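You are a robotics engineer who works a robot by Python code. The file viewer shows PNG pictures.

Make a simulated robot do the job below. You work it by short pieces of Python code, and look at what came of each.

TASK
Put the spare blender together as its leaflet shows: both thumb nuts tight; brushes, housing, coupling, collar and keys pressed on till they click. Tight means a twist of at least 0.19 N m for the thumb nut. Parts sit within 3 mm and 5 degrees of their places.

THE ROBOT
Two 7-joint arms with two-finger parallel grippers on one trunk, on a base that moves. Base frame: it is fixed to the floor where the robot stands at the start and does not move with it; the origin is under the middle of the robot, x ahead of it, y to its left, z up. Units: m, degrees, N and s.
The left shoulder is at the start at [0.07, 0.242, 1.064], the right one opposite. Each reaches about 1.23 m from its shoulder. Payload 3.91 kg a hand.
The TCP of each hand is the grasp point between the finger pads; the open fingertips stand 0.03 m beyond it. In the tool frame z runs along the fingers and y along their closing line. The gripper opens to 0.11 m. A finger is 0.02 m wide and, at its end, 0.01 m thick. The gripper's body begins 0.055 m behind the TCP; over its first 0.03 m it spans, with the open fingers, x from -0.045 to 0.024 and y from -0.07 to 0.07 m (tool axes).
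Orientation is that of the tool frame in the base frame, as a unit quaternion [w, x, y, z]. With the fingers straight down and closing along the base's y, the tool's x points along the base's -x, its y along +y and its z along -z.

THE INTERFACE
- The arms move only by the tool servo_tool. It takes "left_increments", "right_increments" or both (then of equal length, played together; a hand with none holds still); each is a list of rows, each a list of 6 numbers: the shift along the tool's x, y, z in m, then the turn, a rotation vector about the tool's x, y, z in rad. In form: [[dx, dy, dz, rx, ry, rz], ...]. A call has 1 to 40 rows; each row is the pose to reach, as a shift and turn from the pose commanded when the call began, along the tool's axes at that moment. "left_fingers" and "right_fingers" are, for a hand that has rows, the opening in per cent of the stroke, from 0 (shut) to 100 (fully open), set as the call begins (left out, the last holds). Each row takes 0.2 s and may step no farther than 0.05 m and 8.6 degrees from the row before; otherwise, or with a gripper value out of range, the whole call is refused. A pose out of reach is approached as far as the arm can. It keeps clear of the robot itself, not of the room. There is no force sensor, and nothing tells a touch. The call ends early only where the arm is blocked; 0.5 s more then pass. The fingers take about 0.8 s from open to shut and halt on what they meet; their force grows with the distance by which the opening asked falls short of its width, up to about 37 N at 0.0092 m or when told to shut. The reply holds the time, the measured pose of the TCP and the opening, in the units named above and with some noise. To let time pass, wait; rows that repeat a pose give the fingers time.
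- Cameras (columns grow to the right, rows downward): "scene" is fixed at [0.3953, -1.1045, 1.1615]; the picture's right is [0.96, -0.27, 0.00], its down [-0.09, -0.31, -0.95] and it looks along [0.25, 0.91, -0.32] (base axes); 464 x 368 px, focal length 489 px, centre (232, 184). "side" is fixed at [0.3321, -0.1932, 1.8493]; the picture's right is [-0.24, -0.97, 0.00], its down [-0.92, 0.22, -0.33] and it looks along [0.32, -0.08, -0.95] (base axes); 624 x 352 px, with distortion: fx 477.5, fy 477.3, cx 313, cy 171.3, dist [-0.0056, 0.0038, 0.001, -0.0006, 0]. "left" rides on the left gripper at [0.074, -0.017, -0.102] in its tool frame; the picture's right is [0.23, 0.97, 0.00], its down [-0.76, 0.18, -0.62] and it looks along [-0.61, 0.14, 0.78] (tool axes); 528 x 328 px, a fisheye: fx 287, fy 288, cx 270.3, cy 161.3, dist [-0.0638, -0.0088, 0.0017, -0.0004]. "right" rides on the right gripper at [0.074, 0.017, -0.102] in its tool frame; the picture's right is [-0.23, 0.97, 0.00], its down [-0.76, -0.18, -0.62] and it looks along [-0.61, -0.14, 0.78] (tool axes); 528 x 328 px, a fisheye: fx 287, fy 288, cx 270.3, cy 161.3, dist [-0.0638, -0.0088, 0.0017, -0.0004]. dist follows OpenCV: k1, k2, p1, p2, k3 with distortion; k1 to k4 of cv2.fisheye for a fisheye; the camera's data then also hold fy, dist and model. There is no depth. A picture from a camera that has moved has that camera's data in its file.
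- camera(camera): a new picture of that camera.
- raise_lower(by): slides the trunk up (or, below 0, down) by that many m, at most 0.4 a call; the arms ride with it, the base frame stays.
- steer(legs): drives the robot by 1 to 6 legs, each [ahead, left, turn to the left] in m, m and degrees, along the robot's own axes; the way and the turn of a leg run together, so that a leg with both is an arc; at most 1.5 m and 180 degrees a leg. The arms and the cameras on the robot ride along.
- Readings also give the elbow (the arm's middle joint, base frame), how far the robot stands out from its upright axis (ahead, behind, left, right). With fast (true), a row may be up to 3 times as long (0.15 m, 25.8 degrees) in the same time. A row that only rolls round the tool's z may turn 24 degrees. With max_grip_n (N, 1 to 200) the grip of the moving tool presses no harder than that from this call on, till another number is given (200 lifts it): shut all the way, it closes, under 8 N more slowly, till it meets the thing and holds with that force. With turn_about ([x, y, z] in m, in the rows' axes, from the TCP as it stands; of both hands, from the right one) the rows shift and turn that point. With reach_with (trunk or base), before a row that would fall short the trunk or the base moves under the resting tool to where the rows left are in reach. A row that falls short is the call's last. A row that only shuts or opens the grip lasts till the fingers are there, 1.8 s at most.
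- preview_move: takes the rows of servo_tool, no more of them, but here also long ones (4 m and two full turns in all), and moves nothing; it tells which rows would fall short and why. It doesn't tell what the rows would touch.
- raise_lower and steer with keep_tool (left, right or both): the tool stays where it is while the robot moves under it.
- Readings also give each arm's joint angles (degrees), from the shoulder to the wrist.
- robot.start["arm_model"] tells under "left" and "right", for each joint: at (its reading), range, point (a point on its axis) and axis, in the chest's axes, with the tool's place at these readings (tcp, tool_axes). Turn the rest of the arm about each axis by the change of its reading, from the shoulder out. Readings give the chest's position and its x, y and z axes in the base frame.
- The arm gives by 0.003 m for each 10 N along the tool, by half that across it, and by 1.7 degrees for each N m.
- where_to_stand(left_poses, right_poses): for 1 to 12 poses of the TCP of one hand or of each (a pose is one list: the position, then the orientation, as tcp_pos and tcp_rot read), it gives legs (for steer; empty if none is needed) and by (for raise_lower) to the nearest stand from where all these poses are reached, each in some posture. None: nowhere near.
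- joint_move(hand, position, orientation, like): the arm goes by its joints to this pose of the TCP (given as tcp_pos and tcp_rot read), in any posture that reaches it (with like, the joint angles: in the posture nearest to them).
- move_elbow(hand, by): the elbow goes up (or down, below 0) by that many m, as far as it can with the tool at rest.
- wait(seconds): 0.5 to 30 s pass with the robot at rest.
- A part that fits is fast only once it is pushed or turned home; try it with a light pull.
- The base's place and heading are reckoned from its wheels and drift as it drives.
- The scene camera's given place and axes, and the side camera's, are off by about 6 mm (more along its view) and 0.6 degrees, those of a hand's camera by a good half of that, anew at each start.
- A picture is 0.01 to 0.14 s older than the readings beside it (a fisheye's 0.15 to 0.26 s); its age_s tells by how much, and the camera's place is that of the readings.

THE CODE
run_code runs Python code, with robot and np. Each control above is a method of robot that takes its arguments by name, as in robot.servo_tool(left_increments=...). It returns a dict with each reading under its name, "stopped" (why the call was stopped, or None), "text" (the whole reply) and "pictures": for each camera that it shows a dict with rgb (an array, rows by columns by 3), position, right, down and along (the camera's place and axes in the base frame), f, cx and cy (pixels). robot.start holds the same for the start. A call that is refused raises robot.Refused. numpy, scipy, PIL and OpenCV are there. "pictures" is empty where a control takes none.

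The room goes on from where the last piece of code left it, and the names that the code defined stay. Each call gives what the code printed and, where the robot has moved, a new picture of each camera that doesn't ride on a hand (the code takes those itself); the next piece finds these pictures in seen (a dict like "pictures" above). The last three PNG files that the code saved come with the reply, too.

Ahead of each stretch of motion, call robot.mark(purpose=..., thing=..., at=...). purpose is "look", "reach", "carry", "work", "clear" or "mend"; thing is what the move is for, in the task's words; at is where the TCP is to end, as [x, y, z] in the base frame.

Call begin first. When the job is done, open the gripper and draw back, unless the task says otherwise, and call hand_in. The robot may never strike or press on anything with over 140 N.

Request:
begin()

```text
The code runs in /workdir/runs/start0.
time_s: 0.0
left_tcp_pos: [0.8804, -0.1536, 1.1076]
left_tcp_rot: [-0.001, 0.0, 1.0, 0.001]
left_grip_width: 0.1099
left_joint angles: [91.4, 1.8, -61.6, 64.2, 77.8, -115.6, 59.9]
left_elbow: [0.6107, 0.2249, 1.0977]
right_tcp_pos: [0.5053, -0.6789, 1.0876]
right_tcp_rot: [0.0, 0.001, 1.0, 0.001]
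right_grip_width: 0.1101
right_joint angles: [-63.4, 85.1, 90.9, 112.1, 98.3, -115.8, 19.0]
right_elbow: [0.0633, -0.7849, 1.0596]
trunk travel left (down, up): [-0.509, 0.431]
robot x, y, heading: [0.0029, -0.0032, -0.1]
stands out: [0.943, 0.27, 0.32, 0.865]
chest position: [0.0083, -0.0064, 1.0633]
chest axes: [[1.0, 0.0, -0.0083], [0.0, 1.0, 0.0056], [0.0083, -0.0056, 0.9999]]
at 0 s; pictures: scene, side
```

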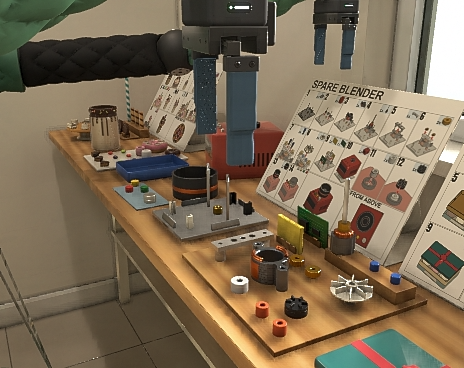

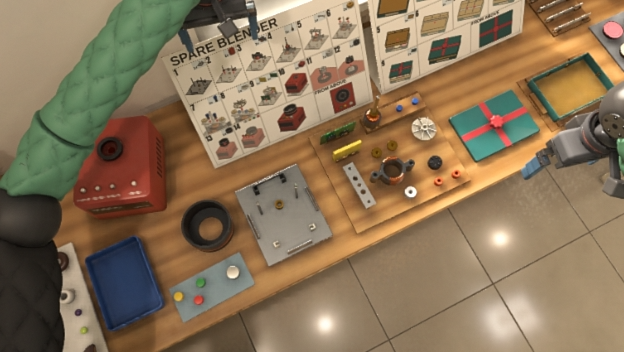

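```python
import numpy as np, json
from PIL import Image
print(robot.start.keys())
print(robot.start['text'])
print(robot.start['arm_model'])
P={}
for c in ['scene','side','left','right']:
    r=robot.camera(camera=c)
    P[c]=r['pictures'][c]
    print(c,{k:v for k,v in P[c].items() if k!='rgb'})
def save(img,name,scale=1,box=None):
    im=Image.fromarray(np.asarray(img).astype(np.uint8))
    if box: im=im.crop(box)
    if scale!=1: im=im.resize((int(im.width*scale),int(im.height*scale)),Image.LANCZOS)
    im.save(name)
save(P['left']['rgb'],'l.png',2)
save(P['right']['rgb'],'r.png',2)
save(P['scene']['rgb'],'s.png',5,(250,70,464,280))
```

```text
dict_keys(['stopped', 'text', 'time_s', 'left_tcp_pos', 'left_tcp_rot', 'left_grip_width', 'left_joint angles', 'left_elbow', 'right_tcp_pos', 'right_tcp_rot', 'right_grip_width', 'right_joint angles', 'right_elbow', 'trunk travel left (down, up)', 'robot x, y, heading', 'stands out', 'chest position', 'chest axes', 'pictures', 'arm_model'])
time_s: 0.0
left_tcp_pos: [0.8804, -0.1536, 1.1076]
left_tcp_rot: [-0.001, 0.0, 1.0, 0.001]
left_grip_width: 0.1099
left_joint angles: [91.4, 1.8, -61.6, 64.2, 77.8, -115.6, 59.9]
left_elbow: [0.6107, 0.2249, 1.0977]
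right_tcp_pos: [0.5053, -0.6789, 1.0876]
right_tcp_rot: [0.0, 0.001, 1.0, 0.001]
right_grip_width: 0.1101
right_joint angles: [-63.4, 85.1, 90.9, 112.1, 98.3, -115.8, 19.0]
right_elbow: [0.0633, -0.7849, 1.0596]
trunk travel left (down, up): [-0.509, 0.431]
robot x, y, heading: [0.0029, -0.0032, -0.1]
stands out: [0.943, 0.27, 0.32, 0.865]
chest position: [0.0083, -0.0064, 1.0633]
chest axes: [[1.0, 0.0, -0.0083], [0.0, 1.0, 0.0056], [0.0083, -0.0056, 0.9999]]
{'left': {'at': [91.43, 1.78, -61.65, 64.16, 77.84, -115.61, 59.88], 'range': [[-66.0, 170.0], [-23.0, 147.0], [-147.0, 147.0], [2.0, 144.0], [-164.0, 164.0], [-115.0, 115.0], [-172.0, 172.0]], 'point': [[0.0611, 0.1618, 0.0004], [0.0611, 0.2484, -0.0001], [0.2232, 0.2535, 0.0052], [0.6018, 0.2328, 0.0356], [0.7062, 0.1241, 0.1003], [0.8575, -0.1392, 0.252], [0.8584, -0.1397, 0.197]], 'axis': [[0.0, -1.0, 0.0056], [-0.0333, 0.0056, 0.9994], [-0.999, -0.0312, -0.0331], [0.044, -0.4796, -0.8764], [-0.4458, 0.7757, -0.4468], [-0.8647, -0.5021, -0.009], [-0.0159, 0.0095, 0.9998]], 'slides': [False, False, False, False, False, False, False], 'tcp': [0.8606, -0.141, 0.062], 'tool_axes': [[-0.9999, -0.0005, -0.0159], [-0.0003, 1.0, -0.0095], [0.0159, -0.0095, -0.9998]]}, 'right': {'at': [-63.45, 85.12, 90.94, 112.05, 98.33, -115.84, 19.01], 'range': [[-66.0, 170.0], [-23.0, 147.0], [-147.0, 147.0], [2.0, 144.0], [-164.0, 164.0], [-115.0, 115.0], [-172.0, 172.0]], 'point': [[0.0611, -0.1499, 0.0021], [0.0611, -0.2366, 0.0026], [0.0488, -0.3982, -0.0028], [0.0528, -0.7786, 0.002], [0.1973, -0.7665, 0.0787], [0.4838, -0.6654, 0.2301], [0.4847, -0.666, 0.1751]], 'axis': [[0.0, -1.0, 0.0056], [-0.4545, 0.005, 0.8907], [-0.0758, -0.9966, -0.0331], [-0.4689, 0.0063, 0.8832], [0.8441, 0.2977, 0.446], [0.3253, -0.9455, 0.0154], [0.0158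, -0.0109, -0.9998]], 'slides': [False, False, False, False, False, False, False], 'tcp': [0.4868, -0.6675, 0.0401], 'tool_axes': [[-0.9999, 0.0002, -0.0158], [0.0003, 0.9999, -0.0109], [0.0158, -0.0109, -0.9998]]}}
scene {'position': array([ 0.3953, -1.1045,  1.1615]), 'right': array([ 0.9631, -0.2691,  0.    ]), 'down': array([-0.0864, -0.3093, -0.947 ]), 'along': array([ 0.2548,  0.9121, -0.3211]), 'f': 488.6, 'cx': 232.0, 'cy': 184.0, 'age_s': 0.104}
side {'position': array([ 0.3321, -0.1932,  1.8493]), 'right': array([-0.2375, -0.9714,  0.    ]), 'down': array([-0.918 ,  0.2244, -0.3269]), 'along': array([ 0.3176, -0.0776, -0.9451]), 'f': 477.5, 'cx': 313.0, 'cy': 171.3, 'fy': 477.3, 'dist': array([-0.0056,  0.0038,  0.001 , -0.0006,  0.    ]), 'model': 'radial', 'age_s': 0.078}
left {'position': array([ 0.8048, -0.1708,  1.2105]), 'right': array([-0.2276,  0.9737,  0.0017]), 'down': array([0.7622, 0.1771, 0.6226]), 'along': array([ 0.6059,  0.1431, -0.7825]), 'f': 287.0, 'cx': 270.3, 'cy': 161.3, 'fy': 288.0, 'dist': array([-0.0638, -0.0088,  0.0017, -0.0004]), 'model': 'fisheye', 'age_s': 0.172}
right {'position': array([ 0.4308, -0.6633,  1.1888]), 'right': array([ 2.277e-01,  9.737e-01, -5.000e-04]), 'down': array([ 0.7619, -0.1778,  0.6228]), 'along': array([ 0.6063, -0.1422, -0.7824]), 'f': 287.0, 'cx': 270.3, 'cy': 161.3, 'fy': 288.0, 'dist': array([-0.0638, -0.0088,  0.0017, -0.0004]), 'model': 'fisheye', 'age_s': 0.169}
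at 0 s; pictures: l.png, r.png, s.png
```

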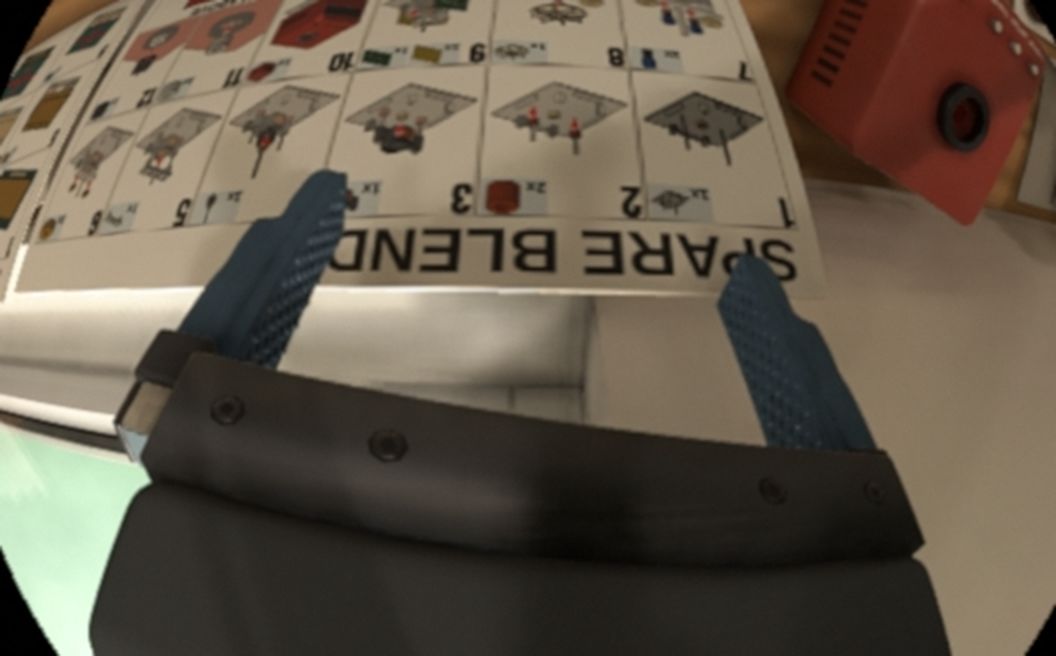

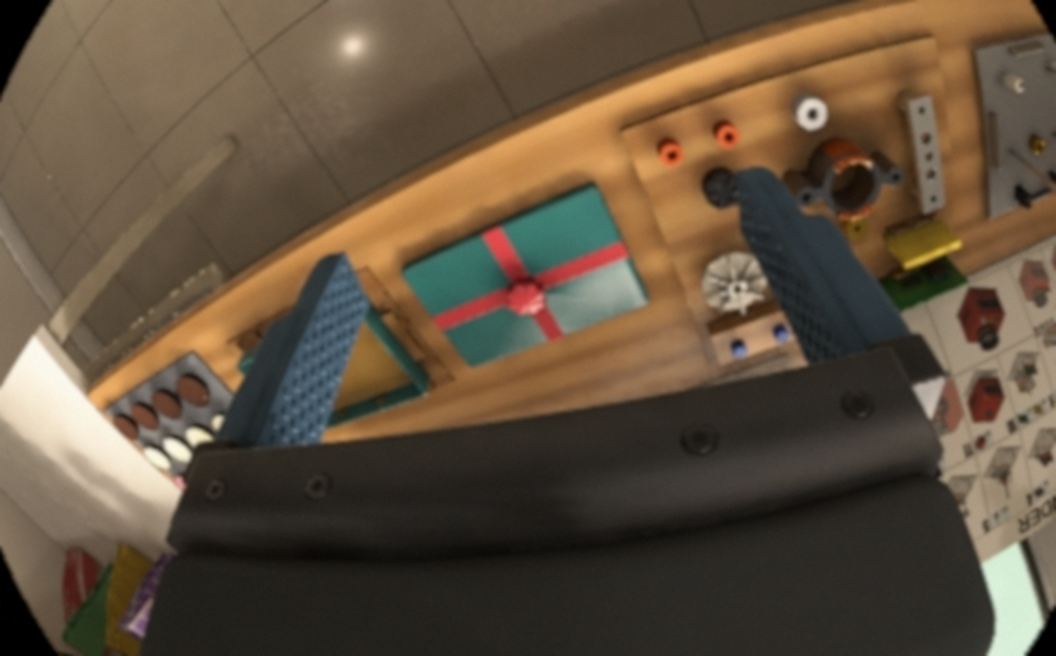

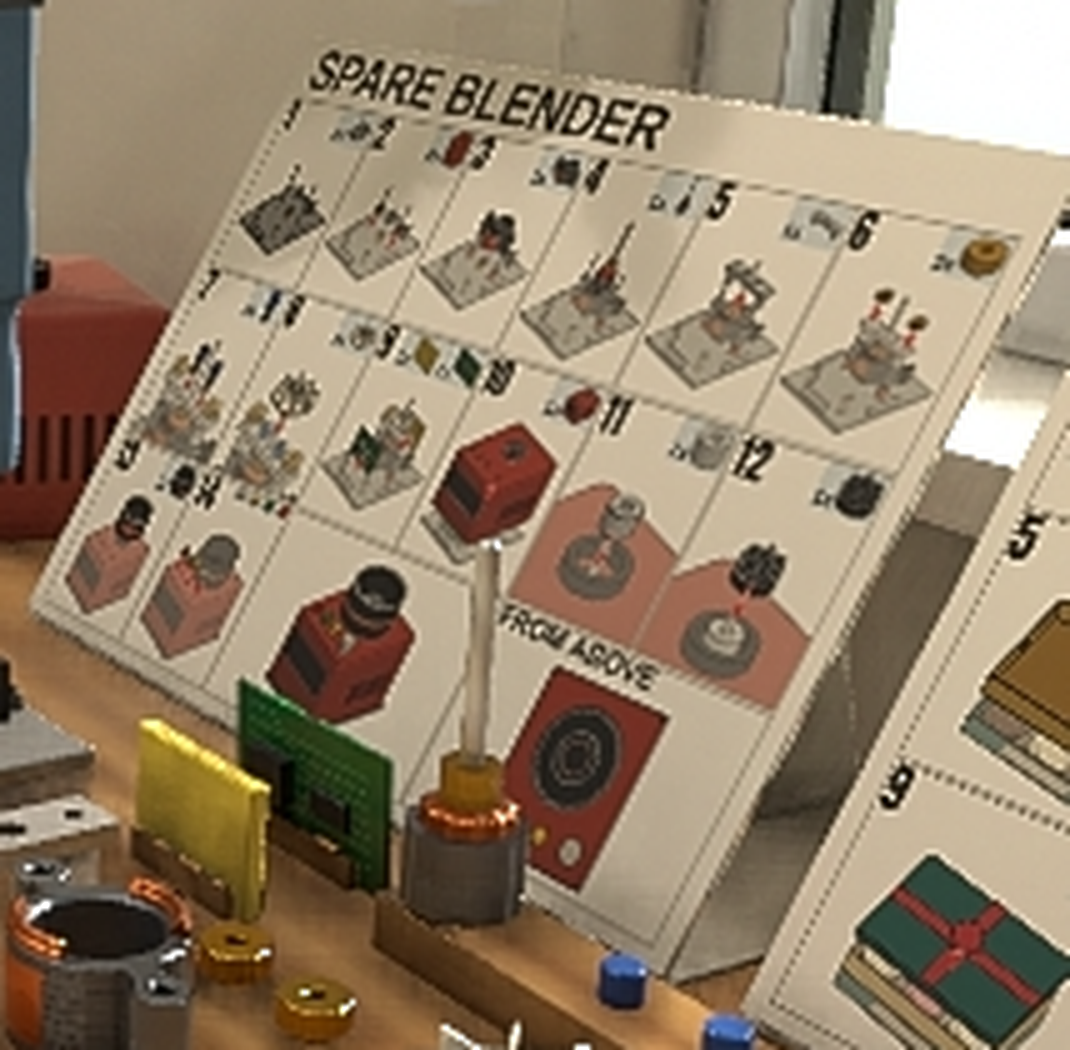

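```python
import cv2
from scipy.spatial.transform import Rotation as Rot
np.set_printoptions(precision=4,suppress=True,linewidth=150)
def grab(c,n=4):
    ims=[]
    for i in range(n):
        r=robot.camera(camera=c); p=r['pictures'][c]; ims.append(p['rgb'].astype(np.float32))
    p=dict(p); p['rgb']=np.mean(ims,0); p['cam']=c; p['r']={k:v for k,v in r.items() if k not in('pictures',)}
    return p
def save(img,name,scale=1,box=None,rot=0,gam=1.0):
    img=np.asarray(img).astype(np.float32)
    if gam!=1: img=255*(np.clip(img,0,255)/255)**gam
    if box: img=img[box[1]:box[3],box[0]:box[2]]
    if scale!=1: img=cv2.resize(img,None,fx=scale,fy=scale,interpolation=cv2.INTER_CUBIC)
    im=Image.fromarray(np.clip(img,0,255).astype(np.uint8))
    if rot: im=im.rotate(rot,expand=True)
    im.save(name)
S0=grab('side',8); C0=grab('scene',8)
print(S0['r']['text'])
save(S0['rgb'],'a.png',5,(160,0,400,180))
save(S0['rgb'],'b.png',6,(300,80,480,240))
save(S0['rgb'],'c.png',4,(60,100,340,340))
```

```text
taken
at 0 s; pictures: a.png, b.png, c.png
```

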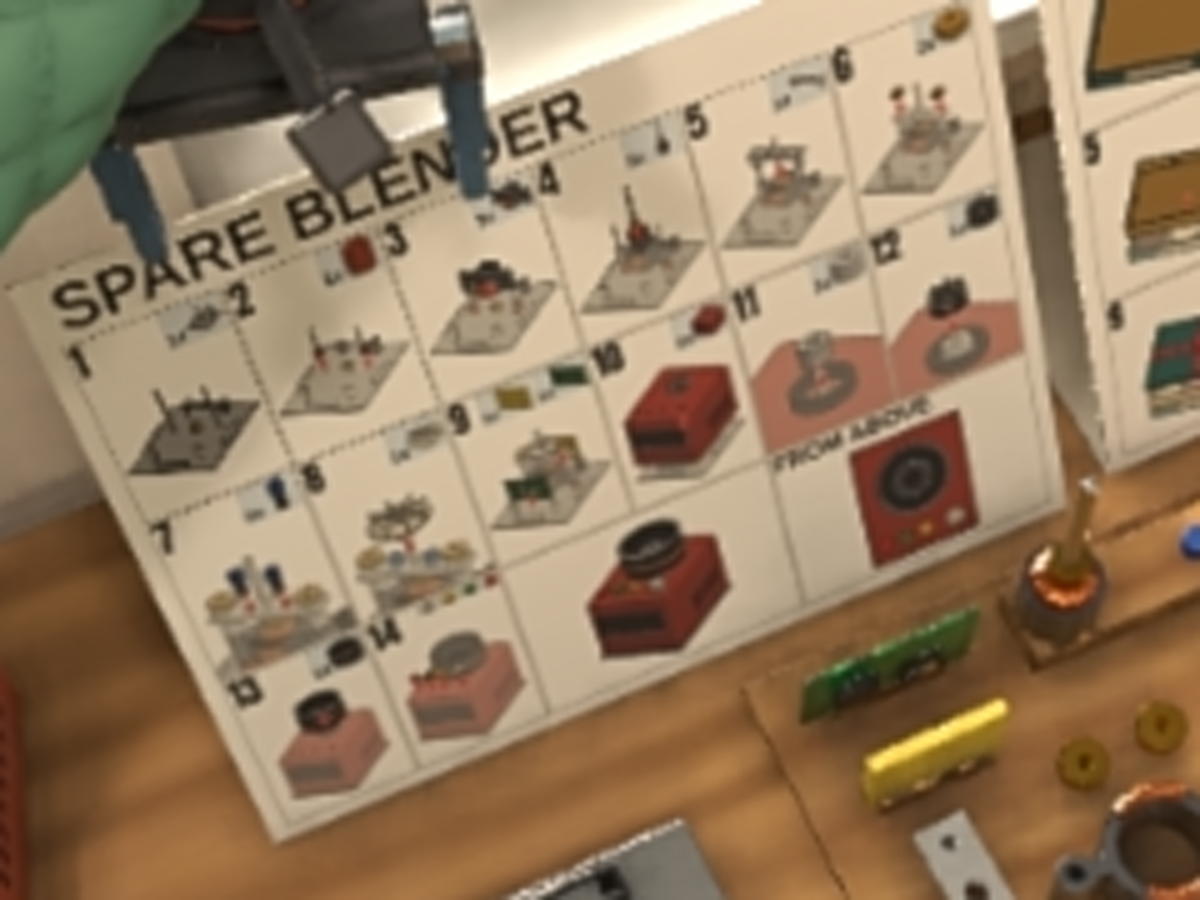

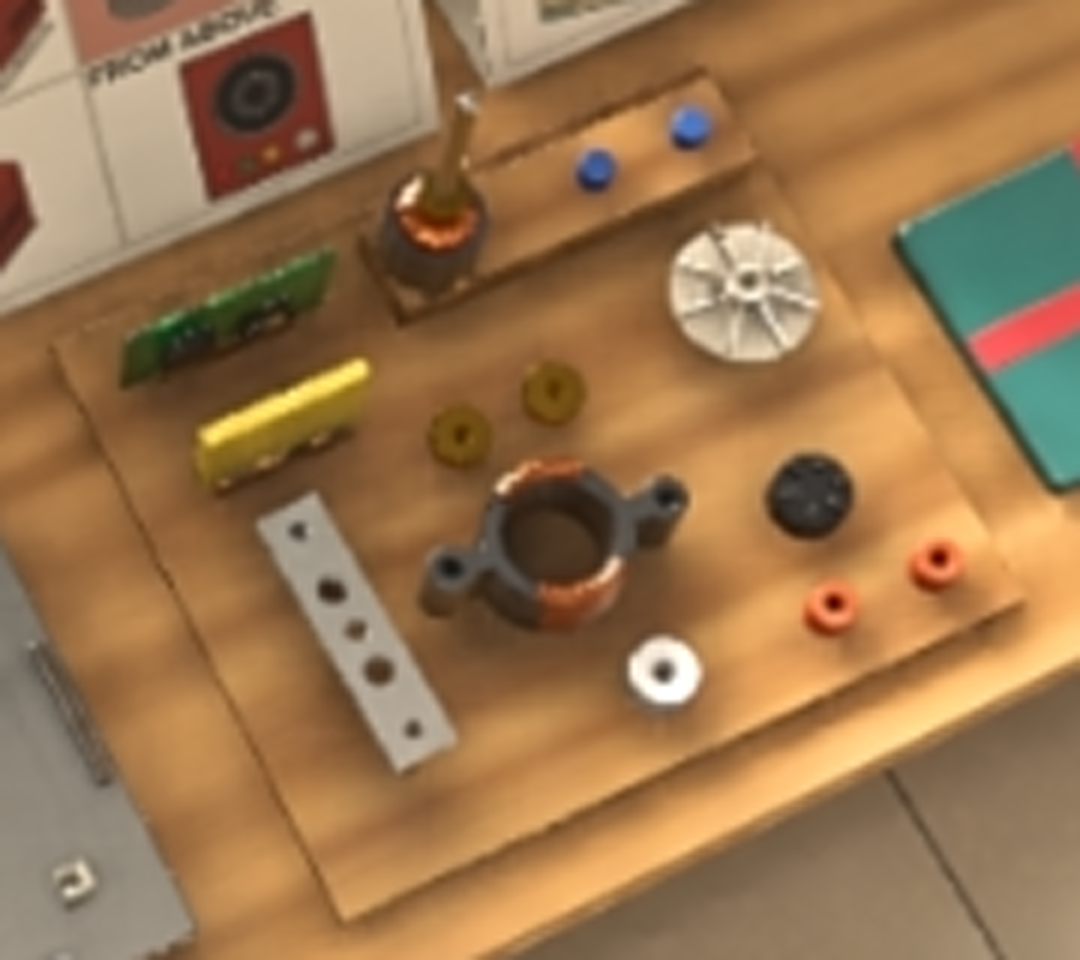

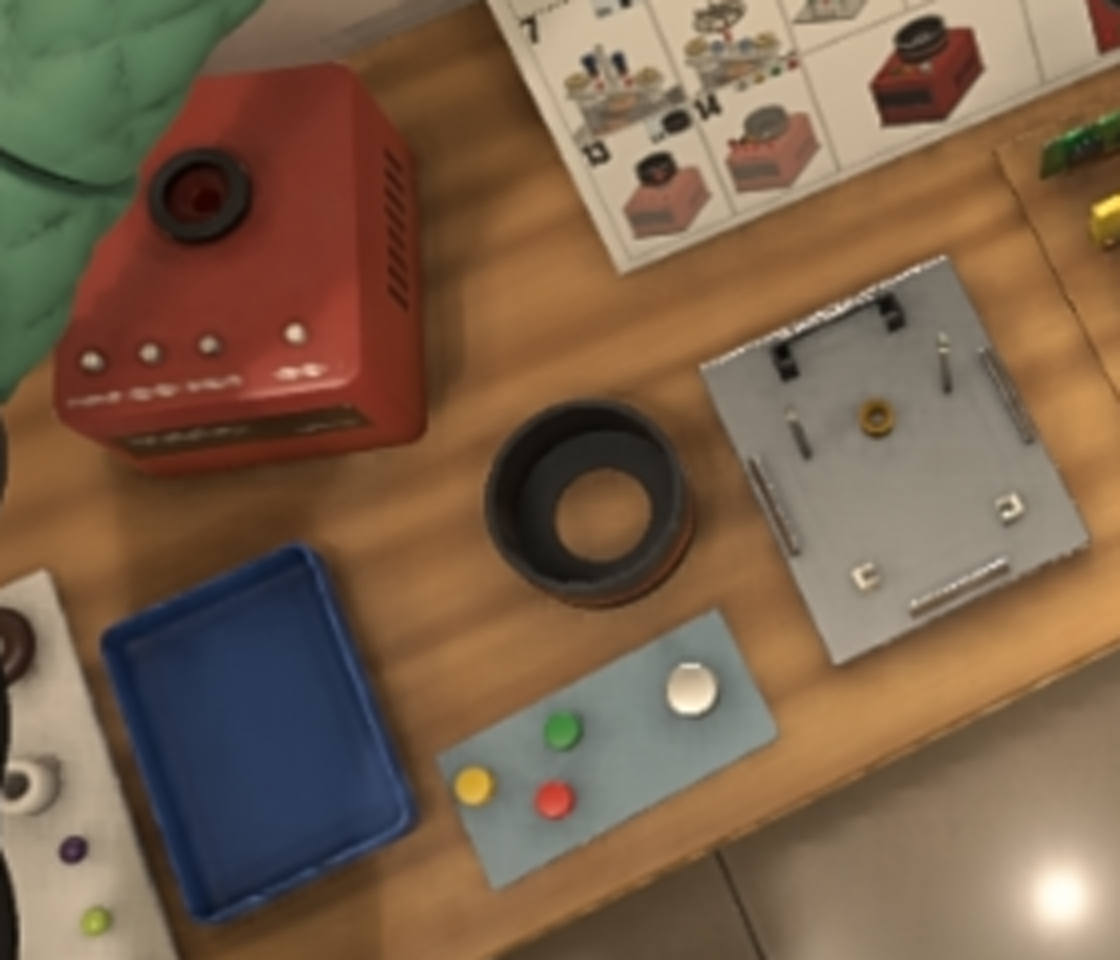

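```python
def Kd(p):
    K=np.array([[p['f'],0,p['cx']],[0,p.get('fy',p['f']),p['cy']],[0,0,1.]])
    return K,np.asarray(p.get('dist',np.zeros(5)),float)
def Rc(p):
    R=np.array([p['right'],p['down'],p['along']]).T
    U,_,Vt=np.linalg.svd(R); return U@Vt
def ray(p,uv):
    K,d=Kd(p); uv=np.asarray(uv,float).reshape(-1,1,2)
    if p.get('model')=='fisheye': n=cv2.fisheye.undistortPoints(uv,K,d.reshape(4,1))
    else: n=cv2.undistortPoints(uv,K,d)
    n=n.reshape(-1,2); v=np.c_[n,np.ones(len(n))]@Rc(p).T
    v/=np.linalg.norm(v,axis=1)[:,None]
    return v if len(v)>1 else v[0]
def proj(p,X):
    K,d=Kd(p); X=np.asarray(X,float); one=X.ndim==1
    c=(X.reshape(-1,3)-p['position'])@Rc(p)
    if p.get('model')=='fisheye':
        r=np.hypot(c[:,0],c[:,1]); th=np.arctan2(r,c[:,2])
        td=th*(1+d[0]*th**2+d[1]*th**4+d[2]*th**6+d[3]*th**8)
        s=td/np.maximum(r,1e-12)
        uv=np.c_[K[0,0]*c[:,0]*s+K[0,2],K[1,1]*c[:,1]*s+K[1,2]]
    else:
        uv=cv2.projectPoints(c.reshape(-1,1,3),np.zeros(3),np.zeros(3),K,d)[0].reshape(-1,2)
    return uv[0] if one else uv
def onz(p,uv,z):
    v=np.atleast_2d(ray(p,uv)); t=(z-p['position'][2])/v[:,2]
    X=p['position']+v*t[:,None]
    return X[0] if len(X)==1 else X
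def tri(obs):
    A=np.zeros((3,3));b=np.zeros(3)
    for p,uv in obs:
        v=ray(p,uv);M=np.eye(3)-np.outer(v,v);A+=M;b+=M@p['position']
    X=np.linalg.solve(A,b)
    return X,[round(float(np.linalg.norm(proj(p,X)-uv)),2) for p,uv in obs]
save(C0['rgb'],'a.png',5,(170,170,440,368))
save(C0['rgb'],'b.png',6,(100,110,300,260))
```

```text
at 0 s; pictures: a.png, b.png
```

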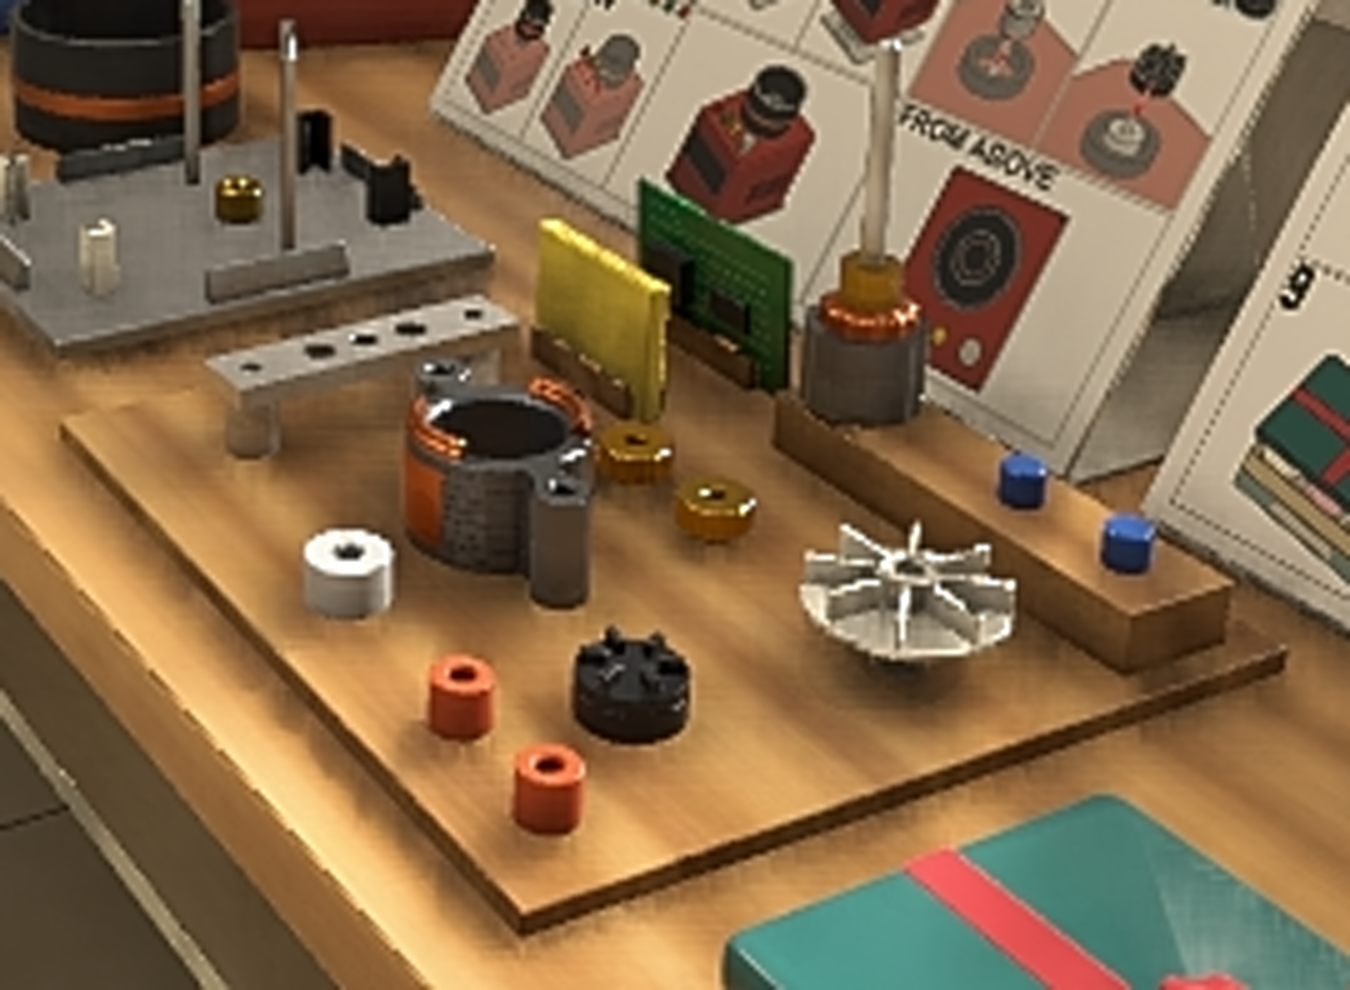

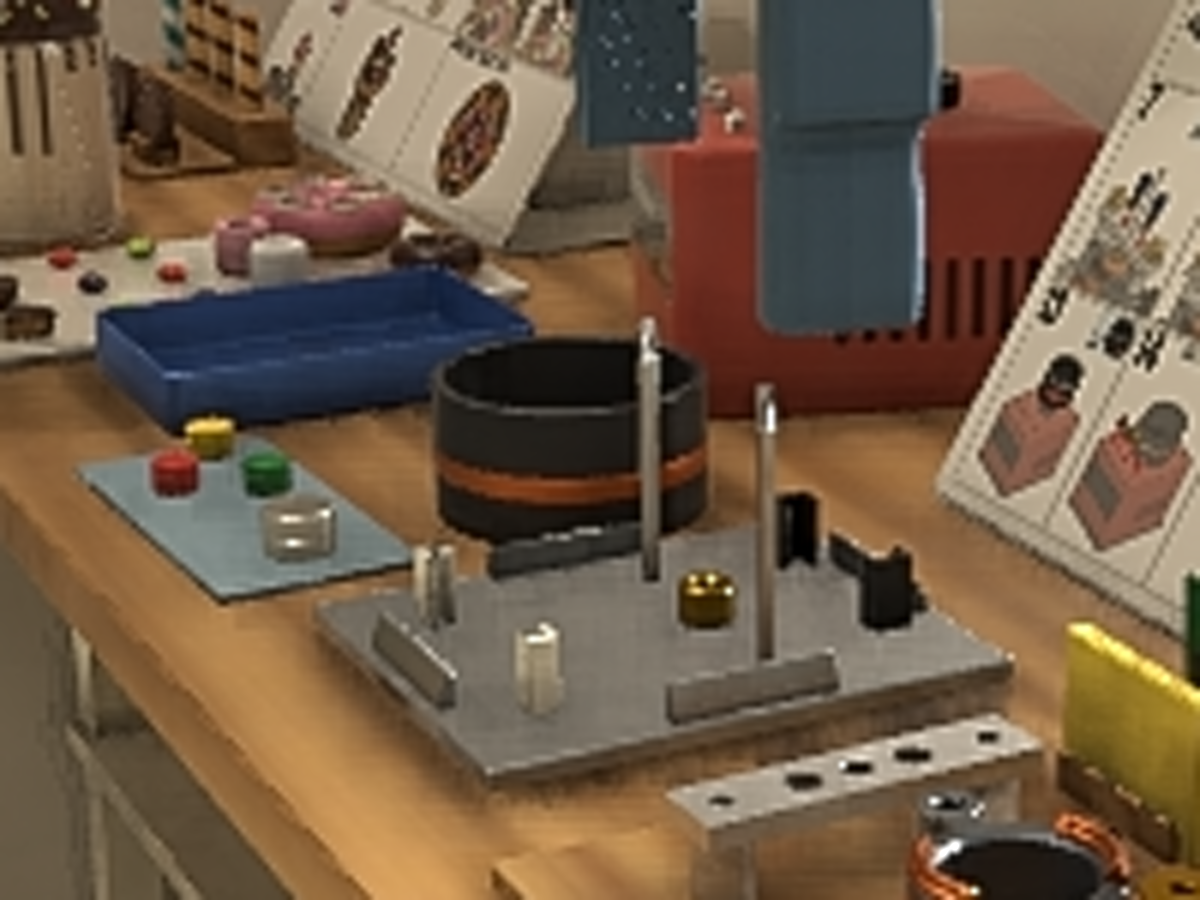

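```python
def cp(box,scale): return lambda x,y: np.array([box[0]+(x+.5)/scale-.5, box[1]+(y+.5)/scale-.5])
sa=cp((160,0),5); sb=cp((300,80),6); sc=cp((60,100),4)
ca=cp((170,170),5); cb=cp((100,110),6); cs=cp((250,70),5)
F={
'board_nr':(sb(1024,598),ca(525,915)),
'board_nl':(sb(345,918),ca(62,425)),
'sp1':(sb(833,603),ca(462,673)),
'sp2':(sb(938,559),ca(549,765)),
'white':(sb(663,670),ca(348,551)),
'coup':(sb(811,492),ca(632,668)),
'fan':(sb(748,281),ca(909,568)),
'nut1':(sb(461,433),ca(636,440)),
'nut2':(sb(554,389),ca(715,494)),
'br1':(sb(596,167),ca(1022,465)),
'br2':(sb(692,124),ca(1128,526)),
'rotortip':(sb(467,101),ca(889,45)),
'ear1':(sb(452,567),ca(441,371)),
'ear2':(sb(668,496),ca(561,487)),
'bh1':(sb(413,729),ca(252,367)),
'bh2':(sb(378,670),ca(319,351)),
'bh3':(sb(356,629),ca(364,340)),
'bh4':(sb(331,590),ca(410,329)),
'bh5':(sb(297,529),ca(473,315)),
'pl_nr':(sc(1088,540),cb(490,775)),
'pl_nl':(sc(836,662),cb(315,607)),
'pl_fr':(sc(945,257),cb(1013,660)),
'bush':(sc(876,415),cb(706,582)),
'studL_top':(sc(790,408),cb(648,320)),
'studR_top':(sc(943,337),cb(766,387)),
'studL_bot':(sc(806,455),cb(650,577)),
'gw_R':(sc(1009,506),cb(538,632)),
'gw_L':(sc(865,575),cb(434,550)),
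'gb_R':(sc(890,308),cb(886,558)),
'gb_L':(sc(783,355),cb(797,497)),
'kY':(sc(474,786),cb(209,425)),
'kG':(sc(562,730),cb(266,462)),
'kR':(sc(554,800),cb(174,461)),
'kW':(sc(692,688),cb(298,508)),
'collar':(sc(585,495),cb(570,373)),
'leaf_bl':(sc(622,272),cb(938,490)),
'leaf_br':(sa(1066,507),cs(668,978)),
'leaf_tl':(sa(5,288),cs(318,42)),
'mat_nr':(sc(776,735),cb(222,598)),
'mat_nl':(sc(497,890),cb(78,466)),
'yel_l':(sb(205,440),ca(548,224)),
'yel_r':(sb(365,368),ca(662,288)),
'grn_l':(sb(130,335),ca(641,180)),
'grn_r':(sb(333,252),ca(791,262)),
}
M={}
for k,(a,b) in F.items():
    X,e=tri([(S0,a),(C0,b)]); M[k]=X; print(k,X,e)
```

```text
board_nr [ 0.5825 -0.6379  0.7753] [1.17, 2.27]
board_nl [ 0.5217 -0.3439  0.7729] [1.88, 2.45]
sp1 [ 0.5937 -0.5579  0.7925] [1.36, 2.31]
sp2 [ 0.6014 -0.6036  0.792 ] [1.28, 2.33]
white [ 0.583  -0.4856  0.7921] [1.59, 2.45]
coup [ 0.6404 -0.5649  0.7903] [1.18, 2.02]
fan [ 0.7258 -0.5625  0.8073] [1.48, 2.51]
nut1 [ 0.6962 -0.4376  0.7898] [1.63, 2.36]
nut2 [ 0.7055 -0.4788  0.79  ] [1.58, 2.41]
br1 [ 0.7881 -0.5182  0.8085] [1.37, 2.19]
br2 [ 0.7969 -0.5613  0.8094] [1.41, 2.38]
rotortip [ 0.7736 -0.4446  0.9224] [1.85, 2.56]
ear1 [ 0.6363 -0.414   0.8115] [1.79, 2.49]
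ear2 [ 0.644  -0.5023  0.8136] [1.67, 2.61]
bh1 [ 0.5797 -0.3832  0.8059] [1.69, 2.28]
bh2 [ 0.6051 -0.3766  0.8056] [1.76, 2.35]
bh3 [ 0.6225 -0.3727  0.8059] [1.85, 2.47]
bh4 [ 0.6403 -0.3677  0.8055] [1.69, 2.24]
bh5 [ 0.6666 -0.3613  0.8052] [2.07, 2.72]
pl_nr [ 0.5305 -0.286   0.7759] [1.82, 2.22]
pl_nl [ 0.4962 -0.1328  0.7763] [2.36, 2.47]
pl_fr [ 0.716  -0.2451  0.777 ] [1.75, 2.07]
bush [ 0.6254 -0.1845  0.792 ] [2.19, 2.4]
studL_top [ 0.6162 -0.1419  0.8754] [2.48, 2.49]
studR_top [ 0.6353 -0.229   0.8758] [2.38, 2.6]
studL_bot [ 0.6155 -0.1403  0.7783] [2.21, 2.34]
gw_R [ 0.5541 -0.2455  0.8049] [1.82, 2.11]
gw_L [ 0.5349 -0.1595  0.8037] [2.19, 2.32]
gb_R [ 0.6834 -0.206   0.8029] [1.94, 2.17]
gb_L [ 0.6699 -0.1406  0.8038] [1.95, 2.05]
kY [0.477  0.0715 0.7805] [2.4, 2.09]
kG [0.4952 0.0205 0.7796] [2.41, 2.2]
kR [0.4596 0.0307 0.7798] [2.37, 2.13]
kW [ 0.4997 -0.0536  0.7855] [2.38, 2.3]
collar [ 0.6114 -0.0199  0.8196] [2.21, 2.06]
leaf_bl [ 0.7537 -0.0553  0.7698] [2.38, 2.37]
leaf_br [ 0.8371 -0.4711  0.7725] [1.17, 1.79]
leaf_tl [ 0.9035 -0.0229  1.0307] [3.43, 2.89]
mat_nr [ 0.4666 -0.0917  0.767 ] [2.24, 2.27]
mat_nl [0.4224 0.0706 0.7676] [2.12, 1.85]
yel_l [ 0.7042 -0.3333  0.8246] [1.85, 2.34]
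yel_r [ 0.7189 -0.4008  0.8258] [1.45, 1.98]
grn_l [ 0.7495 -0.3148  0.8307] [2.41, 2.99]
grn_r [ 0.7671 -0.4008  0.83  ] [1.59, 2.18]
at 0 s; pictures: none, as the robot has not moved
```

```python
r=robot.camera(camera='right'); print(r.keys())
for c in ['left','right']:
    ps=[robot.camera(camera=c)['pictures'][c] for i in range(8)]
    print(np.array([np.r_[p['position'],p['along'],p['right']] for p in ps]))
    a=np.array([p['rgb'] for p in ps]).astype(float); print(a.std(0).mean())
print([m for m in dir(robot) if not m.startswith('_')])
```

```text
dict_keys(['stopped', 'text', 'taken', 'pictures'])
[[ 0.8048 -0.1708  1.2105  0.6059  0.1431 -0.7825 -0.2276  0.9737  0.0017]
 [ 0.8048 -0.1708  1.2105  0.6059  0.1431 -0.7825 -0.2276  0.9737  0.0017]
 [ 0.8048 -0.1708  1.2105  0.6059  0.1431 -0.7825 -0.2276  0.9737  0.0017]
 [ 0.8048 -0.1708  1.2105  0.6059  0.1431 -0.7825 -0.2276  0.9737  0.0017]
 [ 0.8048 -0.1708  1.2105  0.6059  0.1431 -0.7825 -0.2276  0.9737  0.0017]
 [ 0.8048 -0.1708  1.2105  0.6059  0.1431 -0.7825 -0.2276  0.9737  0.0017]
 [ 0.8048 -0.1708  1.2105  0.6059  0.1431 -0.7825 -0.2276  0.9737  0.0017]
 [ 0.8048 -0.1708  1.2105  0.6059  0.1431 -0.7825 -0.2276  0.9737  0.0017]]
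4.796562510106211
[[ 0.4308 -0.6633  1.1888  0.6063 -0.1422 -0.7824  0.2277  0.9737 -0.0005]
 [ 0.4308 -0.6633  1.1888  0.6063 -0.1422 -0.7824  0.2277  0.9737 -0.0005]
 [ 0.4308 -0.6633  1.1888  0.6063 -0.1422 -0.7824  0.2277  0.9737 -0.0005]
 [ 0.4308 -0.6633  1.1888  0.6063 -0.1422 -0.7824  0.2277  0.9737 -0.0005]
 [ 0.4308 -0.6633  1.1888  0.6063 -0.1422 -0.7824  0.2277  0.9737 -0.0005]
 [ 0.4308 -0.6633  1.1888  0.6063 -0.1422 -0.7824  0.2277  0.9737 -0.0005]
 [ 0.4308 -0.6633  1.1888  0.6063 -0.1422 -0.7824  0.2277  0.9737 -0.0005]
 [ 0.4308 -0.6633  1.1888  0.6063 -0.1422 -0.7824  0.2277  0.9737 -0.0005]]
3.113790805405749
['Refused', 'start']
at 0 s; pictures: none, as the robot has not moved
```

```python
from scipy.spatial.transform import Slerp
D0=np.diag([-1.,1,-1])
def ori(yaw=0,pitch=0,roll=0):
    # pitch>0: fingers point forward (away from the camera side)
    return Rot.from_euler('z',yaw,degrees=True).as_matrix()@Rot.from_euler('y',-pitch,degrees=True).as_matrix()@Rot.from_euler('x',roll,degrees=True).as_matrix()@D0
def q2R(q): return Rot.from_quat([q[1],q[2],q[3],q[0]]).as_matrix()
def R2q(R):
    q=Rot.from_matrix(R).as_quat(); return [float(q[3]),float(q[0]),float(q[1]),float(q[2])]
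CMD={h:[np.array(robot.start[h+'_tcp_pos'],float),ori()] for h in('left','right')}
LAST={'r':robot.start}
LOG=[]
def ypr(R):
    e=Rot.from_matrix(R@D0).as_euler('ZYX',degrees=True); return np.array([e[0],-e[1],e[2]])
def path(h,wps,v=0.04,w=7.0,n=None,blend=0.03,ease=True):
    """wps: list of (pos,R); smooth path from the commanded pose; returns list of poses"""
    P=[CMD[h][0]]+[np.array(a,float) for a,b in wps]; Rs=[CMD[h][1]]
    for a,b in wps: Rs.append(Rs[-1] if b is None else b)
    cost=[]
    for i in range(len(P)-1):
        rv=Rot.from_matrix(Rs[i].T@Rs[i+1]).magnitude()
        cost.append(max(np.linalg.norm(P[i+1]-P[i])/v,np.degrees(rv)/w,1e-6))
    T=np.r_[0,np.cumsum(cost)]
    sl=Slerp(T,Rot.from_matrix(Rs)); P=np.array(P)
    def pos(t):
        for i in range(1,len(P)-1):
            L0=np.linalg.norm(P[i]-P[i-1]);L1=np.linalg.norm(P[i+1]-P[i])
            if min(L0,L1)<1e-6: continue
            b=min(blend,.45*L0,.45*L1); t0=T[i]-b/L0*cost[i-1]; t1=T[i]+b/L1*cost[i]
            if t0<t<t1:
                s=(t-t0)/(t1-t0);A=P[i]+(P[i-1]-P[i])*b/L0;B=P[i]+(P[i+1]-P[i])*b/L1
                return (1-s)**2*A+2*s*(1-s)*P[i]+s*s*B
        return np.array([np.interp(t,T,P[:,k]) for k in range(3)])
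    if n is None: n=max(1,int(np.ceil(T[-1]+(1.5 if ease and T[-1]>1.5 else 0)-1e-6)))
    wt=np.ones(n)
    if ease and n>=4: wt[0]=.5; wt[-1]=.35; wt[-2]=.75
    ts=np.cumsum(wt)/wt.sum()*T[-1]; ts[-1]=T[-1]
    return [(pos(t),sl(min(t,T[-1])).as_matrix()) for t in ts]
def rows(h,poses):
    p0,R0=CMD[h]
    return [[float(x) for x in np.r_[R0.T@(p-p0),Rot.from_matrix(R0.T@R).as_rotvec()]] for p,R in poses]
def meas(h,r=None):
    r=r or LAST['r']; return np.array(r[h+'_tcp_pos'],float),q2R(r[h+'_tcp_rot'])
def report(h,r=None):
    r=r or LAST['r']; p,R=meas(h,r)
    print(f"{h} t={r['time_s']} pos",p,'err mm',np.round((p-CMD[h][0])*1000,1),'ypr',np.round(ypr(R),2),'rerr',np.round(np.degrees(Rot.from_matrix(R@CMD[h][1].T).as_rotvec()),2),'w',r[h+'_grip_width'],'q',r[h+'_joint angles'],r['stopped'] or '')
def play(left=None,right=None,lf=None,rf=None,quiet=False,**kw):
    ps={h:list(v) for h,v in(('left',left),('right',right)) if v}
    n=max(len(v) for v in ps.values())
    for v in ps.values(): v+= [v[-1]]*(n-len(v))
    for i in range(0,n,40):
        a=dict(kw)
        for h,v in ps.items():
            a[h+'_increments']=rows(h,v[i:i+40])
            f=lf if h=='left' else rf
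            if f is not None and i==0: a[h+'_fingers']=float(np.clip(f/0.11*100,0,100))
        r=robot.servo_tool(**a); LAST['r']=r
        for h,v in ps.items():
            CMD[h]=[np.array(v[i:i+40][-1][0]),np.array(v[i:i+40][-1][1])]
            LOG.append((h,r['time_s'],CMD[h][0].copy(),CMD[h][1].copy(),)+meas(h,r))
        if r['stopped']: print('STOPPED',r['text']); break
    if not quiet:
        for h in ps: report(h,r)
    return r
def go(h,wps,f=None,v=0.04,w=7.0,n=None,blend=0.03,ease=True,**kw):
    ps=path(h,wps,v,w,n,blend,ease)
    return play(**{h:ps,('lf' if h=='left' else 'rf'):f},**kw)
def preview(h,poses):
    r=robot.preview_move(**{h+'_increments':rows(h,poses)}); print(r['text']); return r
L0=grab('left',12); R0=grab('right',12)
save(L0['rgb'],'a.png',4,(0,0,420,160),rot=180,gam=0.8)
bl,br,tl=M['leaf_bl'],M['leaf_br'],M['leaf_tl']
eu=(br-bl)/np.linalg.norm(br-bl); ev=(tl-bl)/np.linalg.norm(tl-bl); nn=np.cross(eu,ev); print(eu,ev,nn)
```

```text
[ 0.1966 -0.9805  0.0062] [0.4952 0.107  0.8622] [-0.846  -0.1664  0.5065]
at 0 s; pictures: a.png
```

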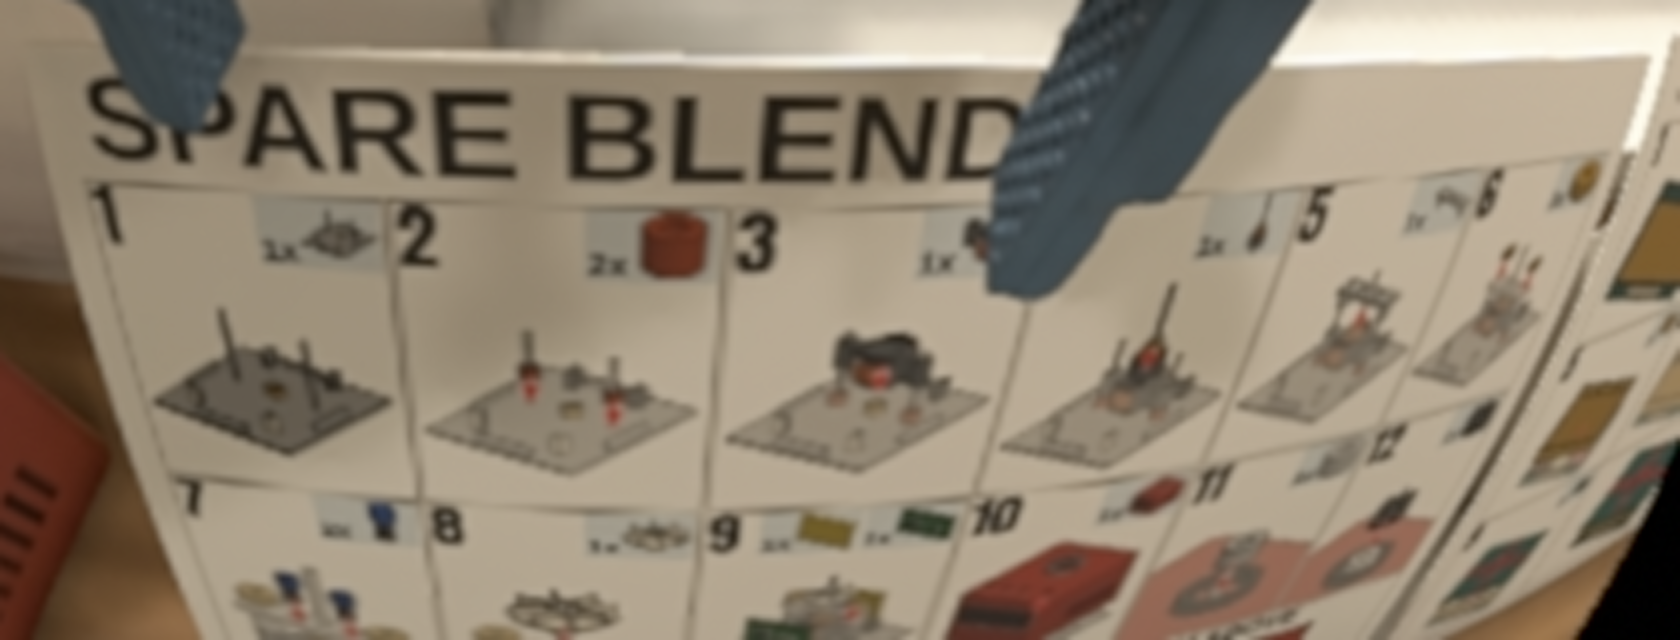

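```python
CAM0={'left':np.array([0.074,-0.017,-0.102]),'right':np.array([0.074,0.017,-0.102])}
Rl=ori(11.5,25)
tgt=bl+0.17*eu+0.155*ev
d=Rot.from_euler('z',11.5,degrees=True).apply([np.sin(np.radians(53)),0,-np.cos(np.radians(53))])
cam=tgt-0.2*d; tcp=cam-Rl@CAM0['left']; print(tcp, nn@(tcp+Rl@[-0.01,0,0.03]-bl))
ps=path('left',[(tcp,Rl)]); preview('left',ps)
robot.mark(purpose='look',thing='leaflet',at=list(tcp))
play(left=ps)
L1=grab('left',16)
save(L1['rgb'],'a.png',3,rot=180,gam=0.8)
```

```text
[ 0.8119 -0.1986  0.9637] 0.04242574121379797
every row is in reach
left t=2.4 pos [ 0.8099 -0.1972  0.9682] err mm [-2.   1.4  4.5] ypr [11.46 25.    0.28] rerr [0.25 0.06 0.08] w 0.1099 q [91.7, 7.5, -83.1, 88.7, 66.0, -97.5, 89.7]
at 2 s; pictures: scene, side, a.png
```

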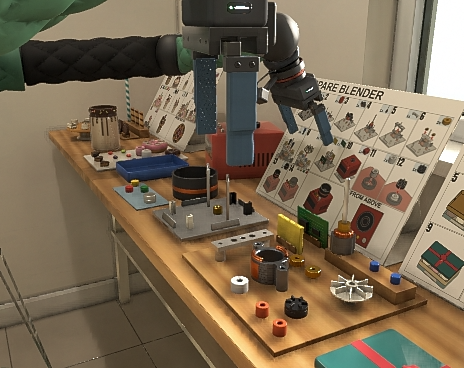

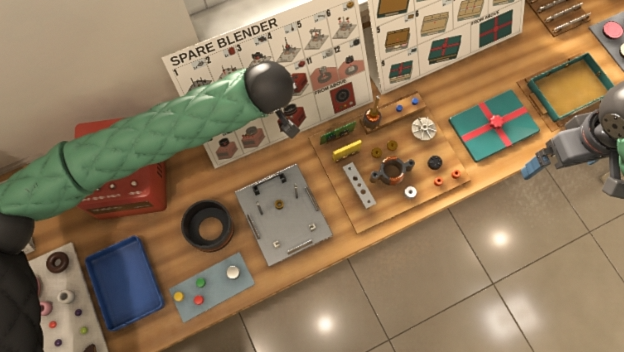

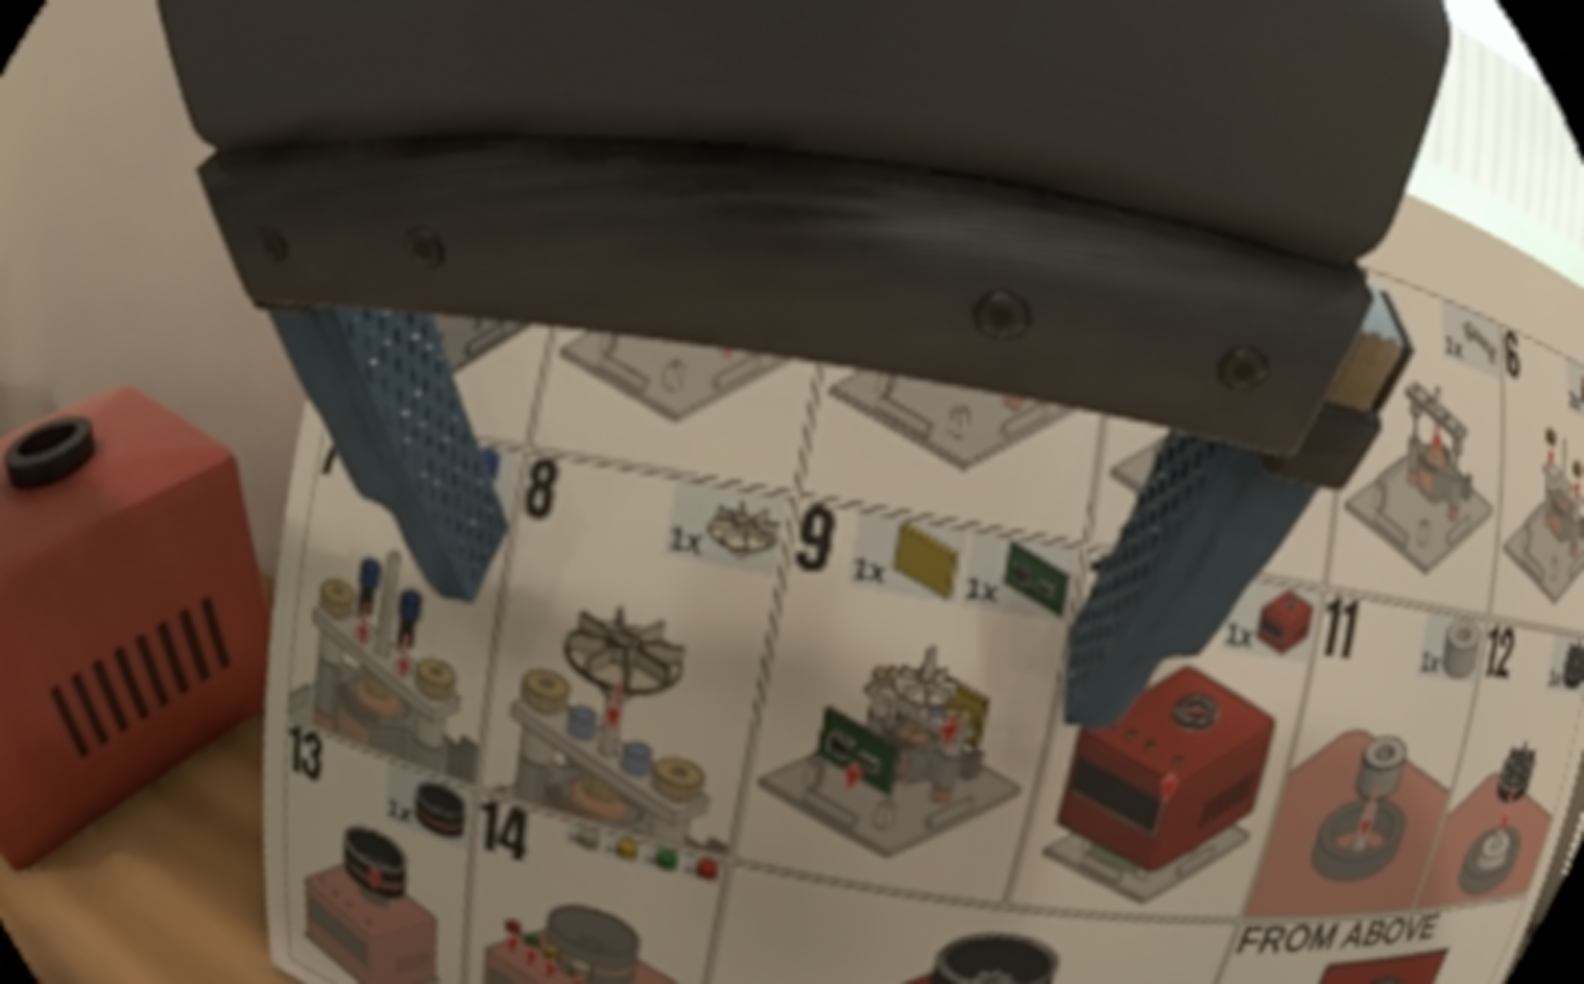

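```python
def rect(p,O,U,V,w,h,s):
    u,v=np.meshgrid(np.arange(int(w*s))/s,np.arange(int(h*s))/s)
    X=O+u[...,None]*U+v[...,None]*V
    uv=proj(p,X.reshape(-1,3)).reshape(X.shape[0],X.shape[1],2).astype(np.float32)
    return cv2.remap(p['rgb'].astype(np.float32),uv[...,0],uv[...,1],cv2.INTER_CUBIC)
def sharp(im,s=1.2,a=1.2): 
    im=im.astype(np.float32); return im+a*(im-cv2.GaussianBlur(im,(0,0),s))
Ls=dict(L1); Ls['rgb']=sharp(L1['rgb'])
save(rect(Ls,bl+0.19*ev,eu,-ev,0.22,0.16,7000),'a.png',gam=0.7)
save(rect(Ls,bl+0.28*ev+0.2*eu,eu,-ev,0.23,0.24,5000),'b.png',gam=0.7)
print(LAST['r']['text']); print(L1['position'], meas('left')[0]+meas('left')[1]@CAM0['left'])
```

```text
time_s: 2.4
left_tcp_pos: [0.8099, -0.1972, 0.9682]
left_tcp_rot: [0.215, -0.098, 0.971, 0.024]
left_grip_width: 0.1099
left_joint angles: [91.7, 7.5, -83.1, 88.7, 66.0, -97.5, 89.7]
left_elbow: [0.6098, 0.2775, 1.0864]
right_tcp_pos: [0.5053, -0.6788, 1.0875]
right_tcp_rot: [0.0, 0.001, 1.0, 0.002]
right_grip_width: 0.1101
right_joint angles: [-63.5, 85.2, 90.9, 112.0, 98.4, -115.8, 19.0]
right_elbow: [0.0623, -0.7856, 1.0611]
left joints allow a turn about the tool's z of: [260.0, -90.0]
trunk travel left (down, up): [-0.509, 0.431]
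robot x, y, heading: [0.0029, -0.0032, -0.1]
stands out: [0.842, 0.27, 0.345, 0.865]
chest position: [0.0098, -0.0066, 1.0637]
chest axes: [[1.0, 0.0, -0.0078], [0.0, 1.0, 0.0054], [0.0078, -0.0054, 1.0]]
[ 0.7044 -0.2365  1.0286] [ 0.7054 -0.2362  1.0293]
at 2 s; pictures: a.png, b.png
```

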